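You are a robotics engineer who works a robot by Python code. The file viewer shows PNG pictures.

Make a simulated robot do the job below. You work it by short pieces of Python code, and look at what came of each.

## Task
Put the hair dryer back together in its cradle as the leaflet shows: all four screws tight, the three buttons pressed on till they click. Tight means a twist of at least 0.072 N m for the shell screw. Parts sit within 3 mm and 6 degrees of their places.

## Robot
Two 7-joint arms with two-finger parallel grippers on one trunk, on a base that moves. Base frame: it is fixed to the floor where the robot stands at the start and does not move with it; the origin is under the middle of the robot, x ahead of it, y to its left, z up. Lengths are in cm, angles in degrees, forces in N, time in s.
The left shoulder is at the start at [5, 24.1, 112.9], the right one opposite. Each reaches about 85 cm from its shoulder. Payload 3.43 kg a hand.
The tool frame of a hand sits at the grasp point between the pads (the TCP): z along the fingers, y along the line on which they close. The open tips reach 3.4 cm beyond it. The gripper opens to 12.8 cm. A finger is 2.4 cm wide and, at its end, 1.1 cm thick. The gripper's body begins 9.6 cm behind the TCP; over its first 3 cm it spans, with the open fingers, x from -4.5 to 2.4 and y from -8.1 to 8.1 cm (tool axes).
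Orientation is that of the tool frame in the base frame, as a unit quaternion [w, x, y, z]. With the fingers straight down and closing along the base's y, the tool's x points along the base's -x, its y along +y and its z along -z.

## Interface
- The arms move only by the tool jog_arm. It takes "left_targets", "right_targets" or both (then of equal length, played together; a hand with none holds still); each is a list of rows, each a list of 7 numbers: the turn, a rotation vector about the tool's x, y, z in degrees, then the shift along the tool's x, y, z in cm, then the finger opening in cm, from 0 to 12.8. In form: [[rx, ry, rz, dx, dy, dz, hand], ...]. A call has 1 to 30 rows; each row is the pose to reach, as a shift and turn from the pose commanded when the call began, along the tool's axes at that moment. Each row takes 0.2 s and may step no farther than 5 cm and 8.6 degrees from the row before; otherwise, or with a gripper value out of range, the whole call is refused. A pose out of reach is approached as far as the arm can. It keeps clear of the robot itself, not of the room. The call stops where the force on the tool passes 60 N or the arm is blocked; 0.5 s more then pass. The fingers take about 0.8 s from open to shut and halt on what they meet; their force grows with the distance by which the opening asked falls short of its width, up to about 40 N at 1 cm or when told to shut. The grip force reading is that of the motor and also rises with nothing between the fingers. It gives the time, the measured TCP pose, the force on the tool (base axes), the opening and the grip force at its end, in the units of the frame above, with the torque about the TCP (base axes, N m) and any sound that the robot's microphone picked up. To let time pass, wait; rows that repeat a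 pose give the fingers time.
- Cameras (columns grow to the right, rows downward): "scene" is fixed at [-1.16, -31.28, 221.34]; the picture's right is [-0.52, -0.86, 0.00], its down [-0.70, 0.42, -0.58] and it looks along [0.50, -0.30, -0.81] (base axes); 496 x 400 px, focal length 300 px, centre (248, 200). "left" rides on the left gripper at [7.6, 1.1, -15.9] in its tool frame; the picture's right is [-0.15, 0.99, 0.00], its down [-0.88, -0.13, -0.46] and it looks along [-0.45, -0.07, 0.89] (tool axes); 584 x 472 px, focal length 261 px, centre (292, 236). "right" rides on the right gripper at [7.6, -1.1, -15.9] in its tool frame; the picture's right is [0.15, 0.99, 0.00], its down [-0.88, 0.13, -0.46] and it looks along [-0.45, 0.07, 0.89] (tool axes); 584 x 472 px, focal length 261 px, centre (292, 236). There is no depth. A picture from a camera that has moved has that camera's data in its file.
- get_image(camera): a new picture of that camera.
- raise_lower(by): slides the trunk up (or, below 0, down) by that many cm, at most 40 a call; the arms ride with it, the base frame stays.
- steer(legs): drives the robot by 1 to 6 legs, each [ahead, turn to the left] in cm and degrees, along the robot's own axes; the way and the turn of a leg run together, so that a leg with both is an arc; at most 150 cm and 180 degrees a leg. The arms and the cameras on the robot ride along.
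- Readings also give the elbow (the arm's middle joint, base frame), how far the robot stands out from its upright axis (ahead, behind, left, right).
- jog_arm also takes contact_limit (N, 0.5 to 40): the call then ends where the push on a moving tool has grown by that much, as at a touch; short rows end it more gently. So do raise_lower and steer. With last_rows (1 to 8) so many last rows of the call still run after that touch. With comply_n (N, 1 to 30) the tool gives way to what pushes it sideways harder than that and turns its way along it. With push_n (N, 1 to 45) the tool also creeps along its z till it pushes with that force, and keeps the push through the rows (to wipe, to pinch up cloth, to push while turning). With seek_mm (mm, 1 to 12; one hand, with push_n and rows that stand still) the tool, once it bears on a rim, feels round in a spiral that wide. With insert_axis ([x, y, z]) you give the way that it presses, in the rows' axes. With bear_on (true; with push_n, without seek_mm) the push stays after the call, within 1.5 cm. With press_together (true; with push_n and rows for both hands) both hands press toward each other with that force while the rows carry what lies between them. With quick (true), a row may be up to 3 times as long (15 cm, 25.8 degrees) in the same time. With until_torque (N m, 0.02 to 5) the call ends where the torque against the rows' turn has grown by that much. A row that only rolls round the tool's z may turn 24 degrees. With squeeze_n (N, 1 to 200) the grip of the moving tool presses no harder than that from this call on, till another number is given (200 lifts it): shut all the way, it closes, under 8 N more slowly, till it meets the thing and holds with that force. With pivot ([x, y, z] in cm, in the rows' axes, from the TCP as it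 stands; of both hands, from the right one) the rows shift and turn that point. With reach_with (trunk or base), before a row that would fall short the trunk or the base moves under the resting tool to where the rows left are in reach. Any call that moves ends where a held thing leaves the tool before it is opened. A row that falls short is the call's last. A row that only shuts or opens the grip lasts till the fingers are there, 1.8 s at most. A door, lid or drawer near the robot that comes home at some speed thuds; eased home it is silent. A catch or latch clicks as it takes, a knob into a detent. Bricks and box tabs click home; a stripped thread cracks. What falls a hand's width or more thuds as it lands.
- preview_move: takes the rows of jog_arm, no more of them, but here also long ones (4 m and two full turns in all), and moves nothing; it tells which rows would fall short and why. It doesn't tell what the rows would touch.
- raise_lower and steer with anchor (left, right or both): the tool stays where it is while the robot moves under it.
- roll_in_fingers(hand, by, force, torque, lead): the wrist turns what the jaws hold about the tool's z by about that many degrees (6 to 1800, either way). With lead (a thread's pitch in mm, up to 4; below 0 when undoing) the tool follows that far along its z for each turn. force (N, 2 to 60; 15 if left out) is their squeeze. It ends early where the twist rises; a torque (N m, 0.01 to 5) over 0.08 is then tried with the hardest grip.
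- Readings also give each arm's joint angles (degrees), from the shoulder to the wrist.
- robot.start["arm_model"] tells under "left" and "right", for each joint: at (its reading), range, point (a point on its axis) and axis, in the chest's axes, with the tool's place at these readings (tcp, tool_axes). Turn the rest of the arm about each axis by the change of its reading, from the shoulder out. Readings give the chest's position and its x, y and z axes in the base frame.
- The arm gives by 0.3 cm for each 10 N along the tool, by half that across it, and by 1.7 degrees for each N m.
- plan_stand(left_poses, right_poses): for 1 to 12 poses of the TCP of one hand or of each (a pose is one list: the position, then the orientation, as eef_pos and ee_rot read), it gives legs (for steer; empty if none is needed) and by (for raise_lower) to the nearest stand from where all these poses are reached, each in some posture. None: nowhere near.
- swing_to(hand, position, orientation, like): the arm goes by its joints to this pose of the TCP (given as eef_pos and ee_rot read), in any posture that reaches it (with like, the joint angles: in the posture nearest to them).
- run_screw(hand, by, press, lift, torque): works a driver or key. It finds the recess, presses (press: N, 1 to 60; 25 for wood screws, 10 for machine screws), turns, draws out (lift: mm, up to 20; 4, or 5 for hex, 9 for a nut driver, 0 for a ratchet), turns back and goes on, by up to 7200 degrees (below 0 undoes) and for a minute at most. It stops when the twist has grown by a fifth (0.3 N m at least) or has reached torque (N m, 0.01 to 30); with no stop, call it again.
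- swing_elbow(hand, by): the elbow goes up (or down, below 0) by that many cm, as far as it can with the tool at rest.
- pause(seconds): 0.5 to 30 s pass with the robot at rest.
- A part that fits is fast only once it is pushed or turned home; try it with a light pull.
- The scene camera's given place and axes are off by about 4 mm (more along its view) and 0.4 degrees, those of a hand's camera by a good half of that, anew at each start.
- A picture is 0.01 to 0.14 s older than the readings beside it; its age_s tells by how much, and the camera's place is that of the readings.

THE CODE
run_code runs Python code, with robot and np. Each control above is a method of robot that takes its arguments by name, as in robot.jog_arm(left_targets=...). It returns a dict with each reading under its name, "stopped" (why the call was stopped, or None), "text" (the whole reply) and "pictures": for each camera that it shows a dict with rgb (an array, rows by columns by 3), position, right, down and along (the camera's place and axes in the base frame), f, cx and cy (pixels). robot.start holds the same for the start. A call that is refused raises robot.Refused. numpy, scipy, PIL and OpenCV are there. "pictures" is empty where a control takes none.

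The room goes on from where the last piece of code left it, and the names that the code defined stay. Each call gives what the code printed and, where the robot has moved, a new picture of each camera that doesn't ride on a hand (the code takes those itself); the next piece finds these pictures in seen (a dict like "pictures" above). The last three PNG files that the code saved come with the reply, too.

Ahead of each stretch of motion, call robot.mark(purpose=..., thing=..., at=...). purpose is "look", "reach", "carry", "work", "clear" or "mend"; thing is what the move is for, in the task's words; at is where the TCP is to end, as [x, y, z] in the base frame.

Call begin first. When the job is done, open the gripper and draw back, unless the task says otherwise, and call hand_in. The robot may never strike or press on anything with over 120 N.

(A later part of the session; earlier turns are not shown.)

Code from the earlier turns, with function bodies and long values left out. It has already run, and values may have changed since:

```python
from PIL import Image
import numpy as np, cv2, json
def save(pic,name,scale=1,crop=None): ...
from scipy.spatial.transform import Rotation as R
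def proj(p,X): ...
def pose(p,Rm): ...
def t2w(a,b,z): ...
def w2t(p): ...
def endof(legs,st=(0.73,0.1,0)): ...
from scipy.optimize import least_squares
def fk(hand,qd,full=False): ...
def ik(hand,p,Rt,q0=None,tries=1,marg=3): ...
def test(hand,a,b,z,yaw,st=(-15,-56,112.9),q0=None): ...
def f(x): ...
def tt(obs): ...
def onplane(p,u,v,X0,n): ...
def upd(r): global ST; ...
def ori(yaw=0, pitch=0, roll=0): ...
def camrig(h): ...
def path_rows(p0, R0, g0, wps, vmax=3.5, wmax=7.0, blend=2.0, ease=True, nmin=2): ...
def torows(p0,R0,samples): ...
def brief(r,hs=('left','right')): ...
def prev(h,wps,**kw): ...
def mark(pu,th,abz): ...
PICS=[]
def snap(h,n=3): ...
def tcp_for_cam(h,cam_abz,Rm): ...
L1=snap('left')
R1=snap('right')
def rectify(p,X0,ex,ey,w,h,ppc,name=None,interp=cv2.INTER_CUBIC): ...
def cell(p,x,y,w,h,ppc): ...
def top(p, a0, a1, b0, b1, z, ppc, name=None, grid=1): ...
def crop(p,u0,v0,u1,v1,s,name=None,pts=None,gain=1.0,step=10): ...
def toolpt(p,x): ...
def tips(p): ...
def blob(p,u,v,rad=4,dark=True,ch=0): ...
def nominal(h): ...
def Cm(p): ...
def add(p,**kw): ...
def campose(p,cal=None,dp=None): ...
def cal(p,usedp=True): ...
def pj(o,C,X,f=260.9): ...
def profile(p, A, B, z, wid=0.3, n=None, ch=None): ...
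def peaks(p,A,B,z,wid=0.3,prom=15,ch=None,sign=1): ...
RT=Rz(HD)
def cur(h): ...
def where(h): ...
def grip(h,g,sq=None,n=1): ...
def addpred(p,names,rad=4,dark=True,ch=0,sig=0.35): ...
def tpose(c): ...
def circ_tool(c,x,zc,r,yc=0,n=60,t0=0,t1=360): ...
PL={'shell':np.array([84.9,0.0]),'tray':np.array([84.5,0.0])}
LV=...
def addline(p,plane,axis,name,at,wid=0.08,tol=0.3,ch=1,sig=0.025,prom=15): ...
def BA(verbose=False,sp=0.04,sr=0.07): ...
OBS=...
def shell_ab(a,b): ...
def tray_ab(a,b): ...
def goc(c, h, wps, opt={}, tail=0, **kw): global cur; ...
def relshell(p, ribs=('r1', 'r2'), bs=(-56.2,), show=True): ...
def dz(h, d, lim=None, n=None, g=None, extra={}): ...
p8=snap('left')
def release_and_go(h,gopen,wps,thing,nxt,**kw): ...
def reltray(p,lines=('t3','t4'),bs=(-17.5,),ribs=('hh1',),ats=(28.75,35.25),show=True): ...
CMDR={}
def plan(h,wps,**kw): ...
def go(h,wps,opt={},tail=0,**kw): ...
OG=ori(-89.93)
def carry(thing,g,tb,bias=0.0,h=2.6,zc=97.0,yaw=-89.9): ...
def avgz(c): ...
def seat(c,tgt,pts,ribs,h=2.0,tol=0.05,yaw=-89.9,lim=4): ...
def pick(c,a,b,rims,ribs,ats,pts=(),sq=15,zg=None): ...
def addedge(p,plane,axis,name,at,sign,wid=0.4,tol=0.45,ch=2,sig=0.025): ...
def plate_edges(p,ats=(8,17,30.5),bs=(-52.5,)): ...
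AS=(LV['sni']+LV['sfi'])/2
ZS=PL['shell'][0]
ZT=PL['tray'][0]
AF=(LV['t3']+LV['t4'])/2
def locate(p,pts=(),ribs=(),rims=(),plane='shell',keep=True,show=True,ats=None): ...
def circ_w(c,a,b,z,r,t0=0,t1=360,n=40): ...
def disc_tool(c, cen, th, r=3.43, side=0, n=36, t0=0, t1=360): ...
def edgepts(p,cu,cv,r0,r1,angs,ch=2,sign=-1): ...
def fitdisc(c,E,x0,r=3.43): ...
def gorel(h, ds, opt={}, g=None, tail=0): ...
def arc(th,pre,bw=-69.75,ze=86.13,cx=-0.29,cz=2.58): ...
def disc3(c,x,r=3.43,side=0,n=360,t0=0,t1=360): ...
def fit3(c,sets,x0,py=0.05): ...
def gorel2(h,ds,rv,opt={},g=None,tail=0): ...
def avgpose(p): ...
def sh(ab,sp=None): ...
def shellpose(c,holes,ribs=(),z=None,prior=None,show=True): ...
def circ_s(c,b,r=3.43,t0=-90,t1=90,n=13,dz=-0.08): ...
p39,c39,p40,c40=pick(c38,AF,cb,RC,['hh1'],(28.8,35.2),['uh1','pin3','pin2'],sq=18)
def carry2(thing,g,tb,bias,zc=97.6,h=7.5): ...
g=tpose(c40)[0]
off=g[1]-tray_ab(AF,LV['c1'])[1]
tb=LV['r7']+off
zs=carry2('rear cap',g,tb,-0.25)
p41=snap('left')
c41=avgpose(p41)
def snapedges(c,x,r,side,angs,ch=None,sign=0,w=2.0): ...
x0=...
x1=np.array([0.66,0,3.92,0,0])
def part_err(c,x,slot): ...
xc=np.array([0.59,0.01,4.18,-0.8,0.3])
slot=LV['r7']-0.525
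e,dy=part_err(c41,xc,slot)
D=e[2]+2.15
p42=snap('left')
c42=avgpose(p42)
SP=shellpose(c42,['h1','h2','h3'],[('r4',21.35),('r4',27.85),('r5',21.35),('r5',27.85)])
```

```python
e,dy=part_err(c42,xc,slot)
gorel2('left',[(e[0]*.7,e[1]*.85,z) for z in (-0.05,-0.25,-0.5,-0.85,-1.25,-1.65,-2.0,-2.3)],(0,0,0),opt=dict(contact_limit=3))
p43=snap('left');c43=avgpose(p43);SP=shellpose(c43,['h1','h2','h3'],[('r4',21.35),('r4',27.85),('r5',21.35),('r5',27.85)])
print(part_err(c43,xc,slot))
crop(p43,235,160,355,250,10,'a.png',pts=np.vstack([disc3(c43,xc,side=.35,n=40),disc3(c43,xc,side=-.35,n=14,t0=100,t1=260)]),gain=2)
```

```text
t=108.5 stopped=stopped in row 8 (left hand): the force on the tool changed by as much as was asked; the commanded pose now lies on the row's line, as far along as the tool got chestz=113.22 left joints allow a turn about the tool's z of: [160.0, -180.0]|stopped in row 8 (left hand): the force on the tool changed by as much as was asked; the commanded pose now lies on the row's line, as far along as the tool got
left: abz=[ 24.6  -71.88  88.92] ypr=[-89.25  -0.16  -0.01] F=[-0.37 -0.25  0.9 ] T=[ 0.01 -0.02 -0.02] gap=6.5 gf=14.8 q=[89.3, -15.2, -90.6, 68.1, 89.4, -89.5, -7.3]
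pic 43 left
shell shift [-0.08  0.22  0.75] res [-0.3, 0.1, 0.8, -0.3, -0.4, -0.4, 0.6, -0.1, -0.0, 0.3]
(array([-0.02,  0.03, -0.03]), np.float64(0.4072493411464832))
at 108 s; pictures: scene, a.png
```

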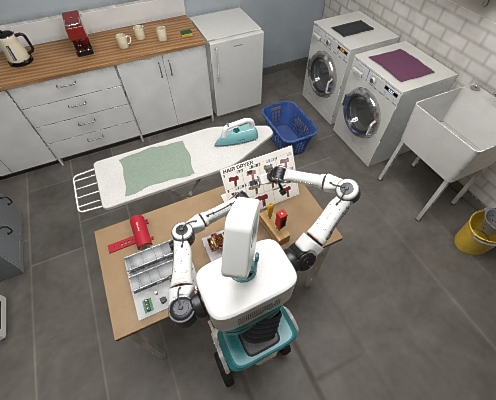

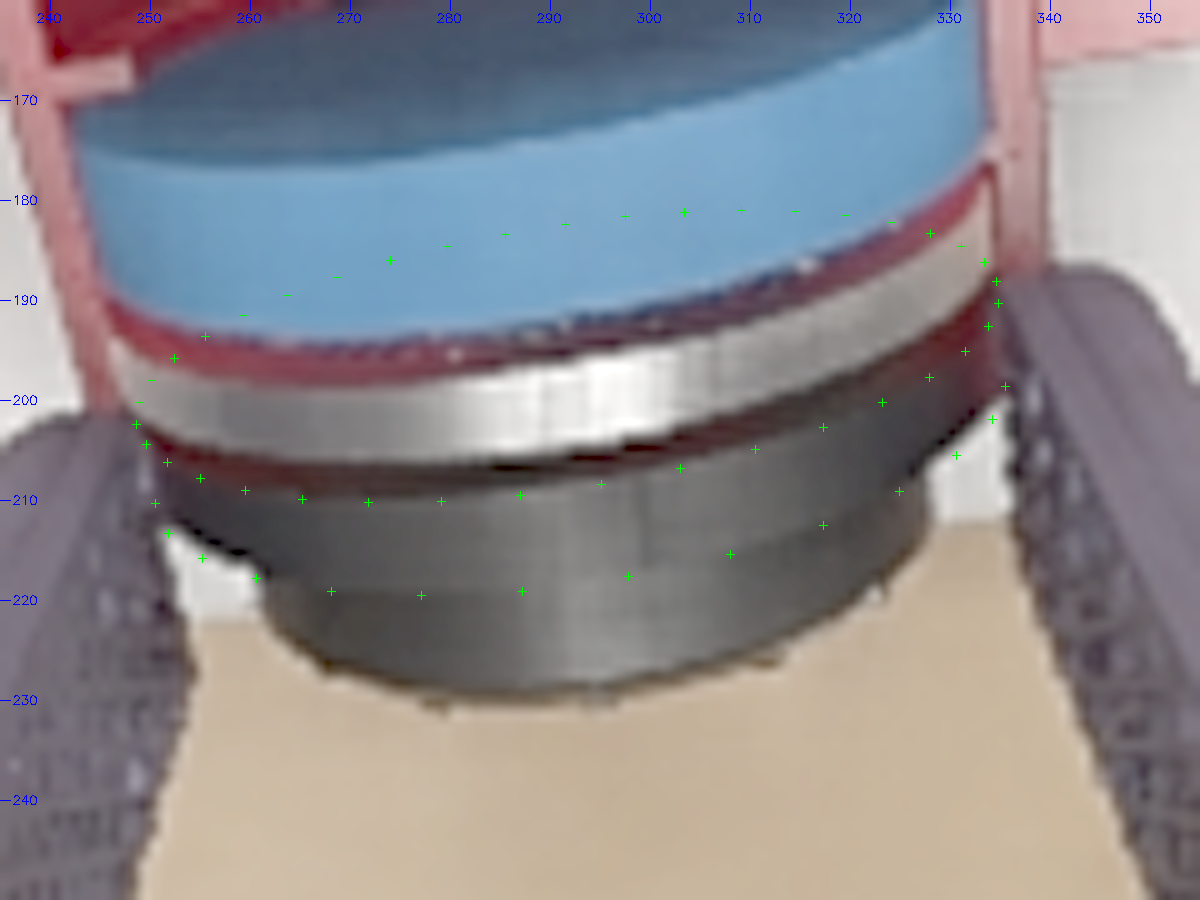

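```python
LV['n1']=-38.55;nb=LV['n1']-0.43+0.66
t=tpose(c43)[0]
w=[((t[0],t[1],93),None),((25,-69,95),OG),((AF,nb-2.5,95),OG),((AF,nb,93),OG),((AF,nb,91.0),OG)]
release_and_go('left',8.4,w,'rear cap','nozzle',vmax=3.8,blend=1.5)
p44=snap('left');save(p44,'l.png',2)
RZ=[('t1',-30),('t2',-30),('t3',-28),('t4',-28),('t3',-34),('t4',-34)]
c44=locate(p44,['ulug'],['hh2'],RZ,'tray',ats=(28.8,35.2))
for a in (28.8,35.2): print(peaks(c44,(a,-29),(a,-40),ZT,0.08,15))
```

```text
t=109.0 stopped=None chestz=113.22 left joints allow a turn about the tool's z of: [160.0, -180.0]
left: abz=[ 24.59 -71.88  88.91] ypr=[-89.42  -0.17   0.15] F=[ 0.32 -0.16  0.3 ] T=[ 0.01 -0.03  0.01] gap=8.41 gf=0.1 q=[89.3, -15.2, -90.6, 68.1, 89.4, -89.5, -7.3]
t=112.0 stopped=None chestz=112.9 left joints allow a turn about the tool's z of: [130.0, -200.0]
left: abz=[ 31.87 -38.2   91.13] ypr=[-89.74  -0.09   0.08] F=[-0.19 -0.12  0.7 ] T=[0.01 0.02 0.01] gap=8.41 gf=0.0 q=[89.5, 39.7, -86.2, 97.4, 90.1, -93.5, -33.4]
pic 44 left
pic 44 tcp [ 31.81 -38.13  91.04] [-89.7    0.03  -0.02] dp [ 0.01 -0.02 -0.05  0.09 -0.05  0.02] res [-2.4, -0.1, 0.1, -0.3, -0.3, 0.0, -0.0, -0.1, -0.4, -0.2]
[(-30.03, 0.24), (-30.88, 0.26), (-33.12, 3.36), (-38.51, 0.26)]
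[(-30.02, 0.25), (-30.87, 0.27), (-32.6, 2.44), (-38.46, 0.19)]
at 112 s; pictures: scene, l.png
```

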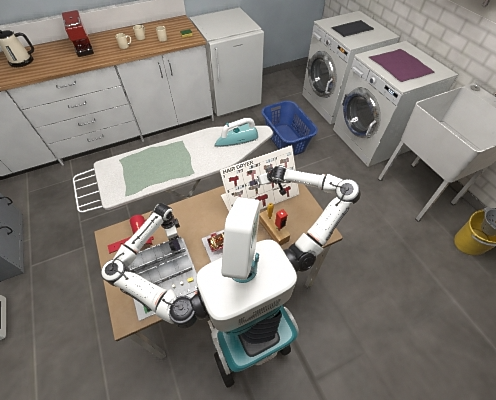

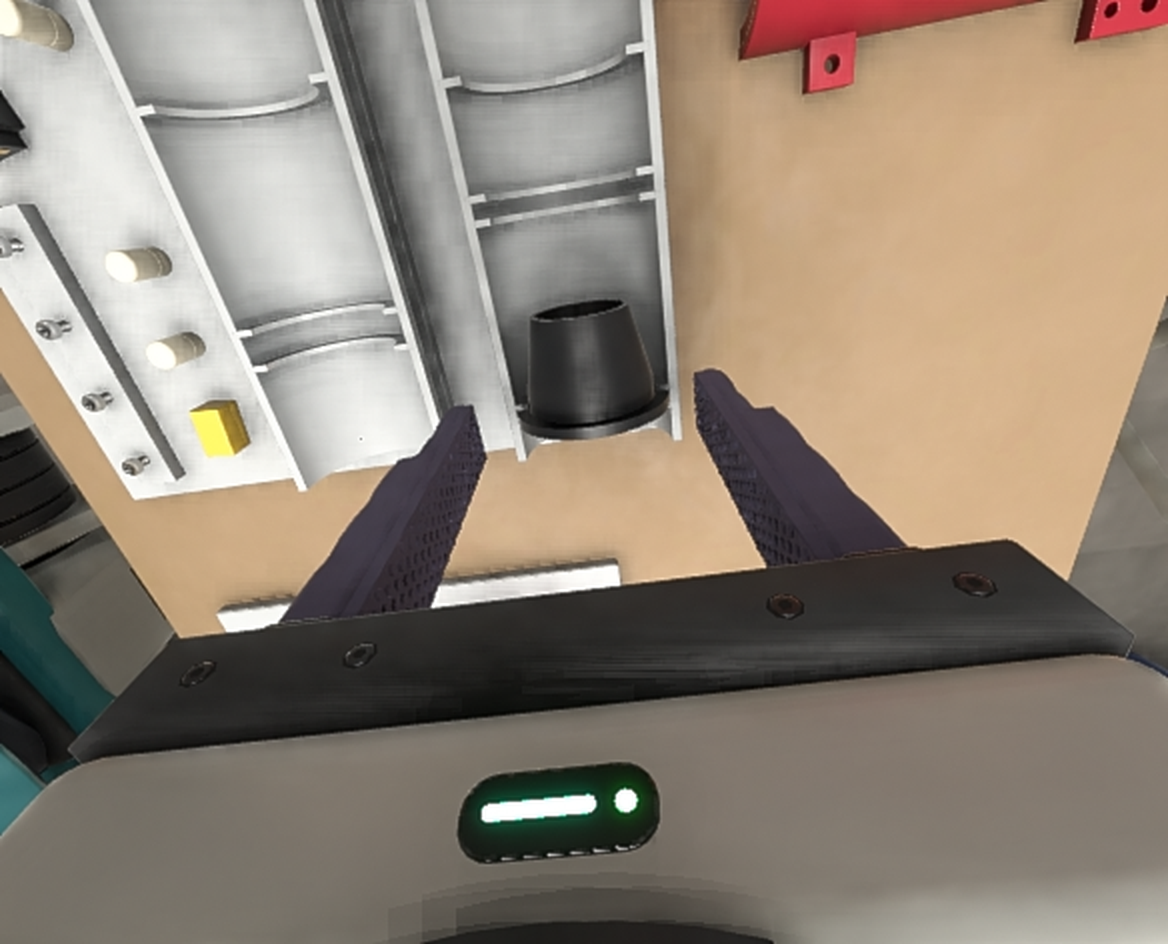

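```python
OBS[:]=[o for o in OBS if not (o[0]['id']==44 and o[1]=='ulug')]
LV['n1']=-38.52;LV['me2']=-30.90;nb=LV['n1']-0.43+0.68
p45,c45,p46,c46=pick(c44,AF,nb,RZ,['hh2','me1','me2'],(28.8,35.2),[],sq=18,zg=ZT+3.62)
g=tpose(c46)[0];xn=np.array([LV['n1']-0.43-g[1],0,g[2]-ZT+0.08,0,0]);print(xn)
crop(p46,235,145,355,250,10,'a.png',pts=np.vstack([disc3(c46,xn,side=.25,n=14,t0=90,t1=270),disc3(c46,xn,side=-.25,n=14,t0=100,t1=260),disc3(c46,xn,2.2,side=4.25,n=24)]),gain=2)
```

```text
t=113.2 stopped=None chestz=112.9 left joints allow a turn about the tool's z of: [130.0, -200.0]
left: abz=[ 32.   -38.38  88.05] ypr=[-89.74  -0.16  -0.01] F=[-0.09 -0.11  0.3 ] T=[0.02 0.02 0.01] gap=8.27 gf=0.2 q=[86.4, 39.1, -87.5, 96.7, 87.3, -90.6, -33.6]
pic 45 left
pic 45 tcp [ 32.01 -38.38  88.01] [-89.69  -0.06  -0.06] dp [-0.08  0.03 -0.09  0.06 -0.1  -0.03] res [-0.0, 0.2, -0.0, -0.2, -0.1, 0.0, -0.9, -0.0, -0.0, 0.4, 0.2, 0.5]
t=114.9 stopped=None chestz=112.9 left joints allow a turn about the tool's z of: [130.0, -200.0]
left: abz=[ 32.03 -38.5   88.12] ypr=[-89.74  -0.08  -0.09] F=[ 0.57  0.27 -0.1 ] T=[ 0.   -0.01  0.01] gap=6.7 gf=15.7 q=[86.5, 39.2, -87.4, 96.7, 87.4, -90.7, -33.6]
pic 46 left
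pic 46 tcp [ 31.99 -38.39  88.09] [-89.73  -0.07  -0.05] dp [ 0.    0.02 -0.04  0.   -0.01  0.01] res [-0.2, 0.1, 0.1, -0.4, -0.1, -0.0, -0.8, 0.1, 0.1, 0.4, -0.0, 0.3]
[-0.56  0.    3.7   0.    0.  ]
at 115 s; pictures: scene, a.png
```

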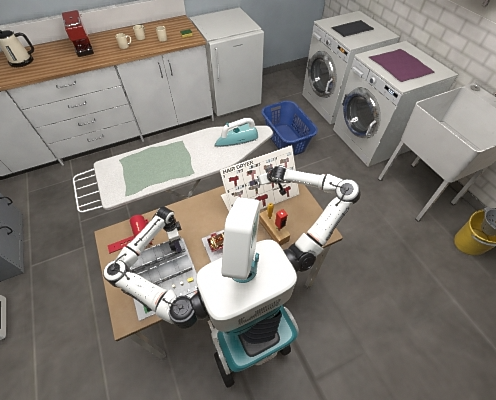

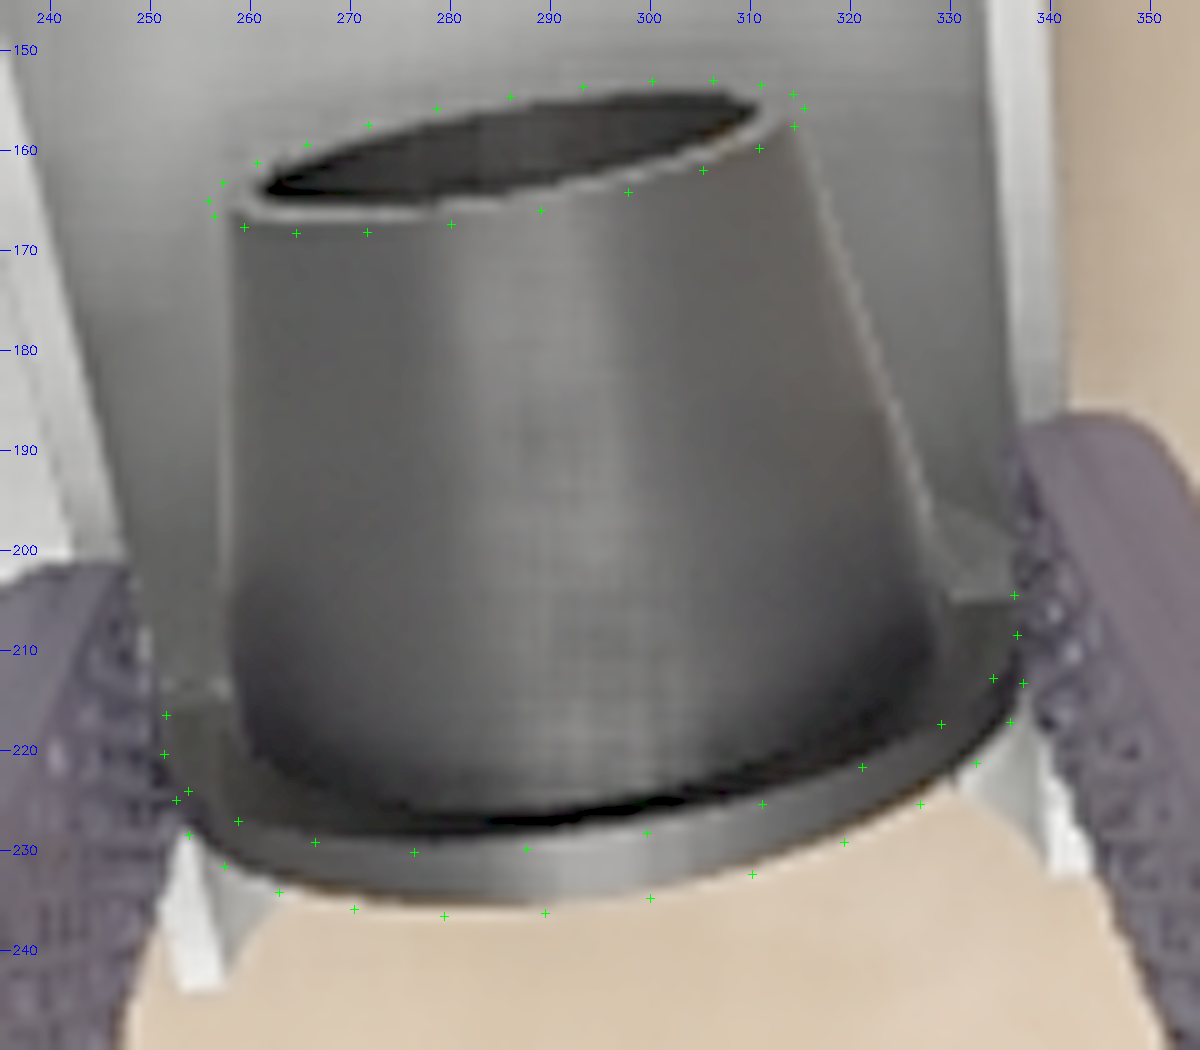

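```python
SP=np.array([-0.02,0.19,0.75])
for a in (21.35,27.85): print(peaks(cal(p8),(a,-52.5),(a,-56),ZS,0.08,10,1))
ab,gg=profile(cal(p8),(27.8,-52.8),(27.8,-54.8),ZS,0.08,ch=1);d=np.gradient(gg);print([(round(ab[k,1],2),round(d[k],1)) for k in range(1,len(d)-1) if abs(d[k])>3 and abs(d[k])>=max(abs(d[k-1]),abs(d[k+1]))])
xn=np.array([-0.53,0,3.7,-1.3,0]);slot=LV['r1']+0.43
zs=carry2('nozzle',g,slot+0.53,0.35,zc=97.2,h=7.5)
p47=snap('left');c47=locate(p47,['plate'],[],[]);save(p47,'l.png',2)
crop(p47,235,145,355,250,10,'a.png',pts=np.vstack([disc3(c47,xn,side=.25,n=14,t0=90,t1=270),disc3(c47,xn,side=-.25,n=14,t0=100,t1=260),disc3(c47,xn,2.2,side=4.25,n=24)]),gain=2)
```

```text
[(-53.42, 0.16), (-54.27, 0.24), (-55.22, 0.24)]
[(-53.45, 0.06), (-54.25, 0.26), (-55.2, 0.25)]
[(np.float64(-53.26), np.float64(-18.1)), (np.float64(-53.34), np.float64(5.8)), (np.float64(-53.42), np.float64(5.7)), (np.float64(-53.52), np.float64(-39.6)), (np.float64(-53.68), np.float64(-3.4)), (np.float64(-54.12), np.float64(41.3)), (np.float64(-54.22), np.float64(-6.3)), (np.float64(-54.36), np.float64(-40.6))]
12 every row is in reach
t=117.3 stopped=None chestz=113.11 left joints allow a turn about the tool's z of: [160.0, -180.0]
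left: abz=[ 24.57 -52.62  95.97] ypr=[-89.25  -0.09   0.08] F=[-0.24  0.27  0.3 ] T=[-0.02  0.02  0.  ] gap=6.7 gf=15.6 q=[94.3, 20.5, -83.3, 102.9, 95.7, -97.2, -7.6]
pic 47 left
pic 47 tcp [ 24.59 -52.57  95.9 ] [-89.25  -0.13   0.11] dp [ 0.07  0.06  0.09  0.01 -0.01 -0.01] res [-0.2, -0.2, -0.5, 0.3, -1.1]
at 117 s; pictures: scene, l.png, a.png
```

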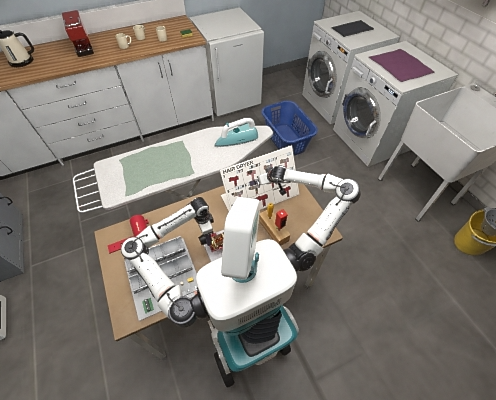

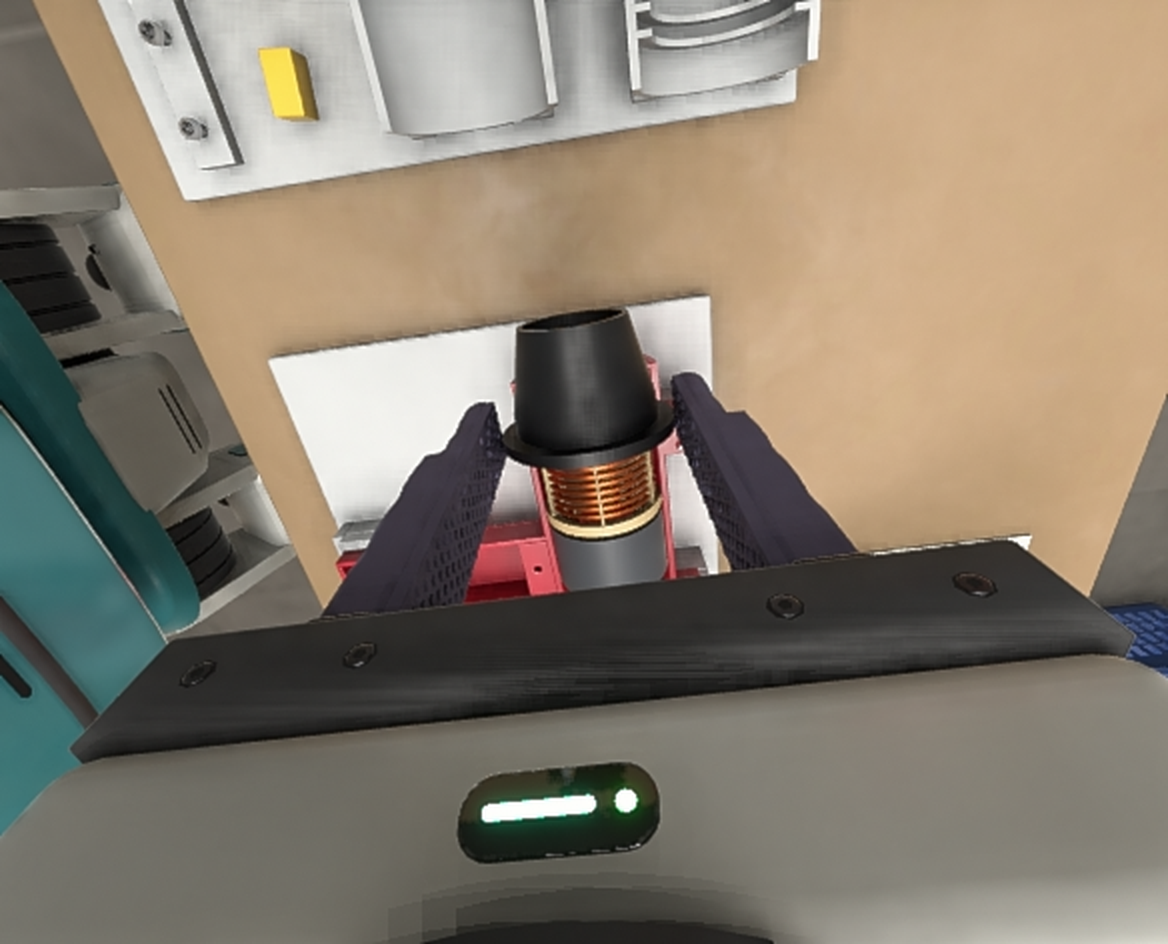

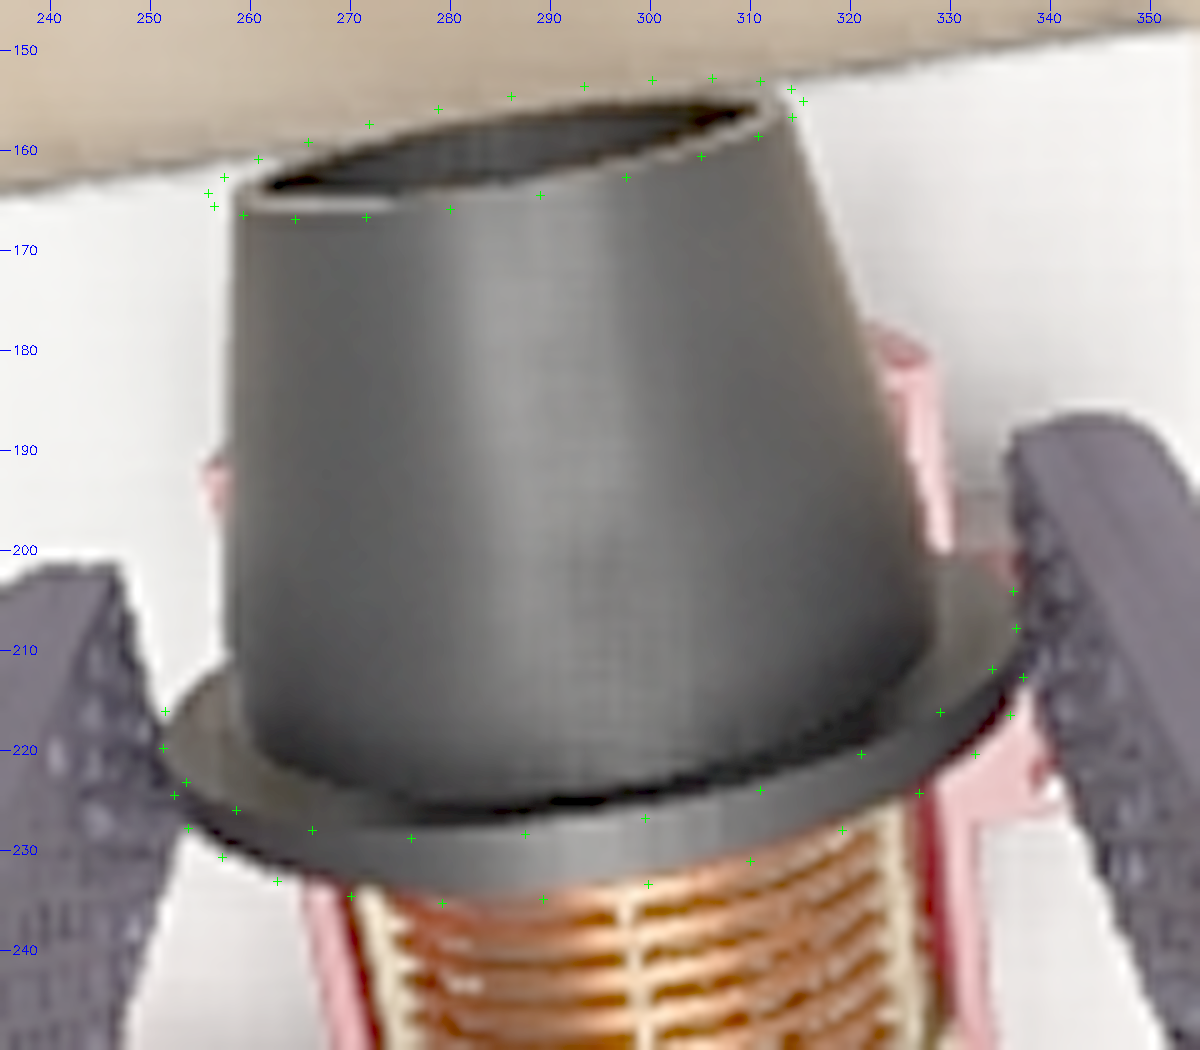

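```python
SP=np.array([-0.03,0.19,0.75])
print(shellpose(c47,['h1']))
slot=(-53.52-54.12)/2
def fit_noz(c,x0):
    x=np.array(x0,float)
    for it in range(2):
        Eb=snapedges(c,x,3.43,-.25,[120,128,135,215,222,230,238],ch=0,sign=1,w=2)
        Ef=snapedges(c,x,3.43,.25,list(range(160,201,8)),sign=1,w=2)
        def f(y):
            xx=np.array([y[0],0,y[1],y[2],0]);out=[]
            for E,r,side in ((Eb,3.43,-.25),(Ef,3.43,.25)):
                P_=disc3(c,xx,r,side,720);d=np.linalg.norm(E[:,None]-P_[None],axis=2);k=d.argmin(1);t=P_[(k+1)%719]-P_[k-1];t/=np.linalg.norm(t,axis=1)[:,None];e=E-P_[k];out.append((e[:,0]*t[:,1]-e[:,1]*t[:,0])/.4)
            return np.r_[np.concatenate(out),(y[0]+0.54)/.03,(y[1]-3.72)/.04]
        y=least_squares(f,x[[0,2,3]],loss='soft_l1').x;x=np.array([y[0],0,y[1],y[2],0])
    return x
print(fit_noz(c46,xn));xn=fit_noz(c47,[-.54,0,3.7,-2.7,0]);print(xn)
def part_move(c,x,slot,h,tiltcomp=True):
    Rt=R.from_matrix(c['Rt']);Rd=R.from_euler('ZY',[x[4],x[3]],degrees=True)
    Rn=ori(-90+PL['shell'][1]+SP[2])*(Rd.inv() if tiltcomp else R.identity())
    ent=np.array(x[:3])+Rd.apply([0,0,1.75]);pn=t2w(*sh(shell_ab(AS,slot)),ZS-0.08+h-1.75)-Rn.apply(ent)
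    return w2t(pn),Rn
pn,Rn=part_move(c47,xn,slot,2.2);t=tpose(c47)[0];print(t,pn)
CMDR.pop('left',None)
goc(c47,'left',[((pn[0],pn[1]+0.3,93.5),Rn),(pn,Rn)],vmax=1.5,blend=0.8,tail=1)
p48=snap('left');c48=locate(p48,['plate'],[],[]);xn=fit_noz(c48,xn);print(xn,part_err(c48,xn,slot))
crop(p48,235,145,355,250,10,'a.png',pts=np.vstack([disc3(c48,xn,side=.25,n=14,t0=90,t1=270),disc3(c48,xn,side=-.25,n=14,t0=100,t1=260),disc3(c48,xn,2.1,side=4.25,n=24)]),gain=2)
```

```text
shell shift [-0.05  0.21  0.75] res [0.0, -0.0]
[-0.05  0.21  0.75]
[-0.55  0.    3.71 -1.25  0.  ]
[-0.54  0.    3.73 -2.67  0.  ]
[ 24.59 -52.57  95.9 ] [ 24.4  -53.27  90.68]
t=118.8 stopped=None chestz=113.06 left joints allow a turn about the tool's z of: [160.0, -180.0]
left: abz=[ 24.29 -53.36  90.63] ypr=[-88.77  -2.42  -0.29] F=[ 0.14  0.52 -0.1 ] T=[ 0.   -0.01  0.  ] gap=6.7 gf=15.4 q=[90.7, 17.8, -88.8, 102.0, 90.9, -93.8, -5.9]
pic 48 left
pic 48 tcp [ 24.37 -53.37  90.61] [-88.83  -2.47  -0.24] dp [-0.03  0.01  0.02 -0.06  0.02  0.  ] res [-0.2, -0.4, 0.6, -0.1, -0.3]
[-0.56  0.    3.71 -3.03  0.  ] (array([ 0.04,  0.16, -2.15]), np.float64(-0.31074216743670147))
at 119 s; pictures: scene, a.png
```

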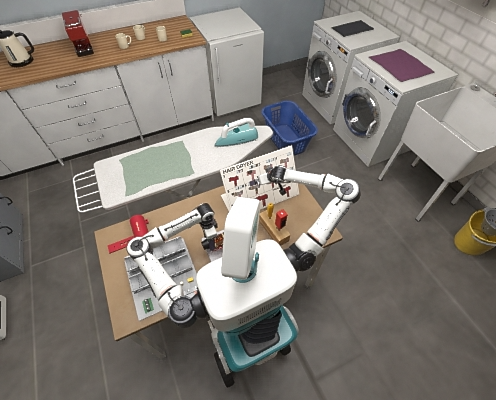

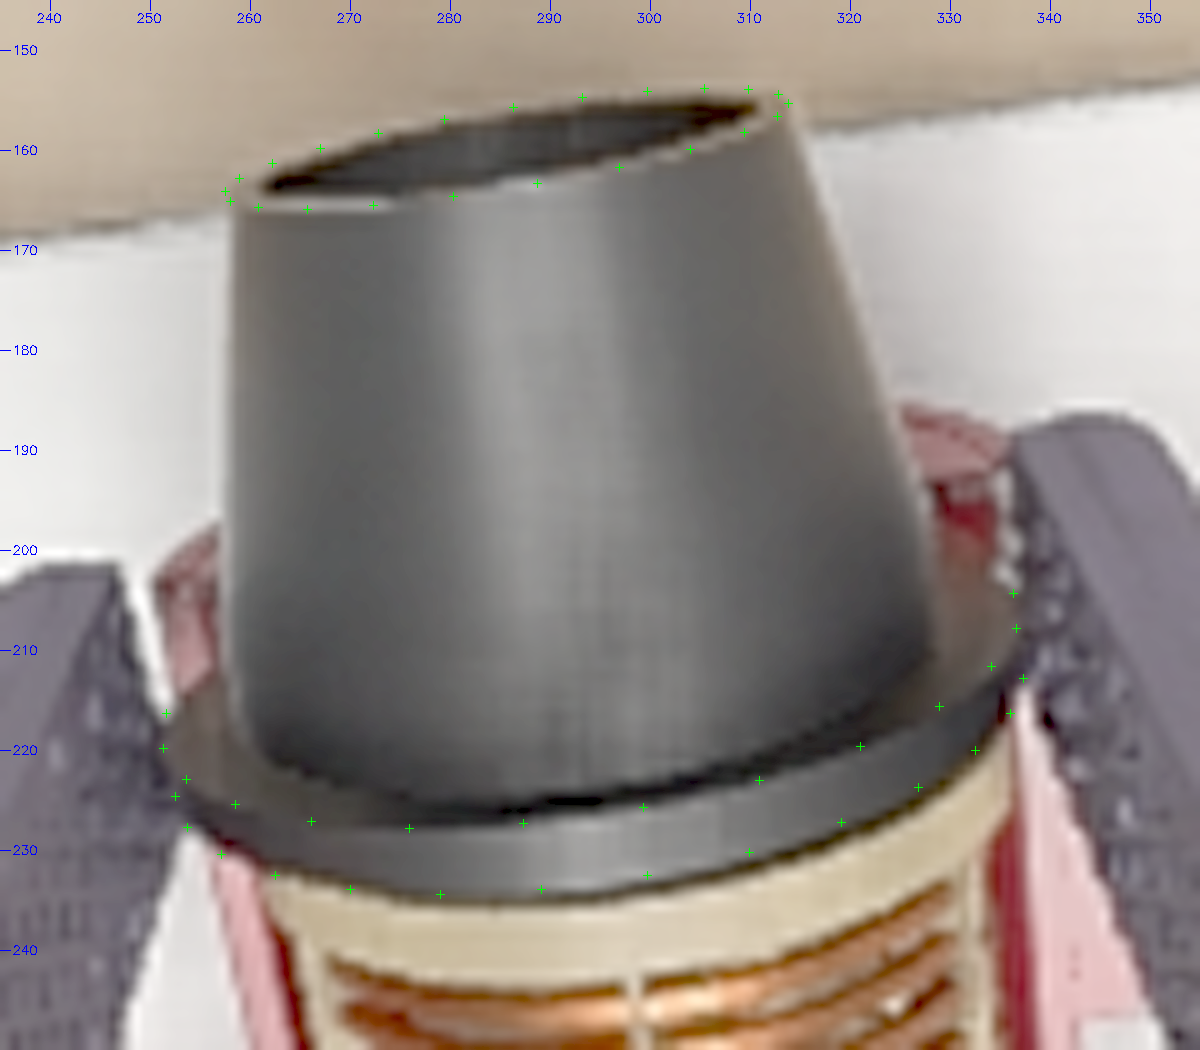

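```python
e,dy=part_err(c48,xn,slot)
gorel2('left',[(e[0],e[1]*.95,z) for z in (-0.02,-0.15,-0.4,-0.8,-1.2,-1.6,-2.0,-2.3)],(0,0,0),opt=dict(contact_limit=3))
p49=snap('left');c49=locate(p49,['plate'],[],[]);xn=fit_noz(c49,xn);print(xn,part_err(c49,xn,slot))
crop(p49,235,145,355,250,10,'a.png',pts=np.vstack([disc3(c49,xn,side=.25,n=14,t0=90,t1=270),disc3(c49,xn,side=-.25,n=14,t0=100,t1=260),disc3(c49,xn,2.1,side=4.25,n=24)]),gain=2)
```

```text
t=120.8 stopped=None chestz=113.07 left joints allow a turn about the tool's z of: [160.0, -180.0]
left: abz=[ 24.41 -53.37  88.48] ypr=[-88.77  -2.34  -0.2 ] F=[0.15 0.42 2.1 ] T=[0.05 0.03 0.  ] gap=6.69 gf=15.4 q=[88.5, 18.1, -90.3, 102.2, 88.3, -92.0, -6.1]
pic 49 left
pic 49 tcp [ 24.41 -53.23  88.41] [-88.79  -2.43  -0.15] dp [-0.02 -0.07  0.01 -0.07  0.03 -0.04] res [-0.2, -0.6, 0.3, -0.3, 0.3]
[-0.56  0.    3.7  -3.09  0.  ] (array([-0.01,  0.02,  0.04]), np.float64(-0.3466450594273376))
at 121 s; pictures: scene, a.png
```

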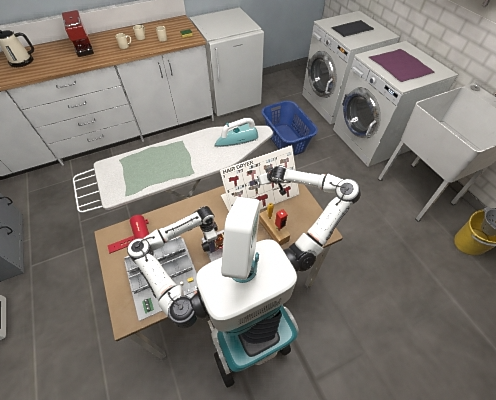

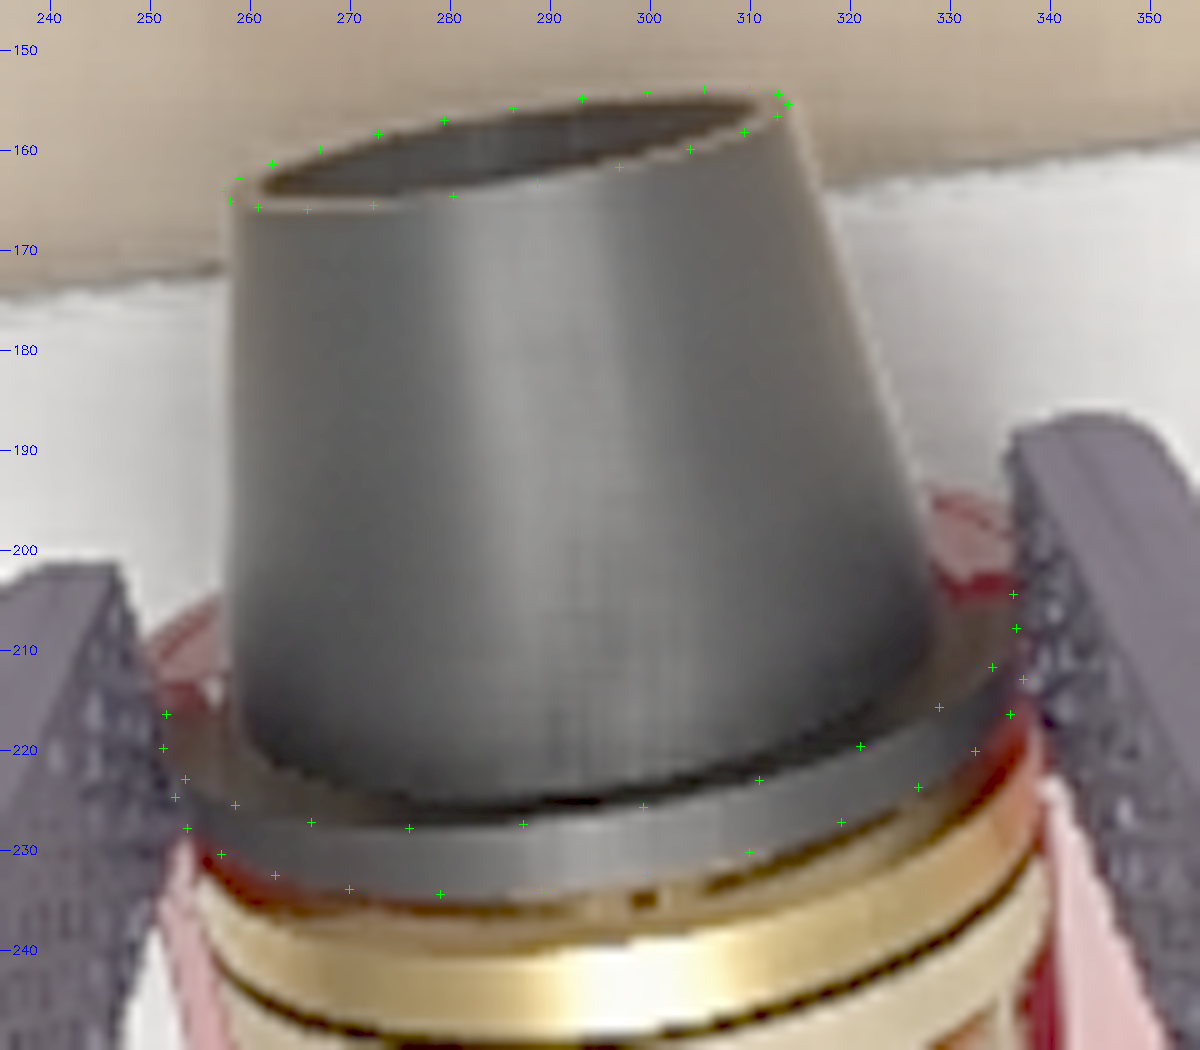

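```python
def cropat(p,abz,hw,hh,s,**kw):
    c=cal(p);u,v=proj(c,t2w(*abz));u0=int(np.clip(u-hw,0,584-2*hw));v0=int(np.clip(v-hh,0,472-2*hh));return crop(p,u0,v0,u0+2*hw,v0+2*hh,s,**kw)
Image.fromarray(np.vstack([cropat(PICS[20],(12,-65.5,84),75,45,9,gain=1.2),cropat(PICS[8],(12,-65.5,84),75,40,9,gain=1.2)])).save('a.png')
Image.fromarray(np.hstack([cropat(R1,(13,-65.5,84),35,50,11,gain=1.2),cropat(L1,(13,-65.5,84),30,50,11,gain=1.2)])).save('b.png')
Image.fromarray(np.vstack([np.hstack([cropat(PICS[i],(8.5,-24,81.5),35,32,9,gain=2) for i in (17,5)]),np.hstack([cropat(PICS[i],(8.5,-24,81.5),35,32,9,gain=2) for i in (27,40)])])).save('c.png')
```

```text
at 121 s; pictures: a.png, b.png, c.png
```

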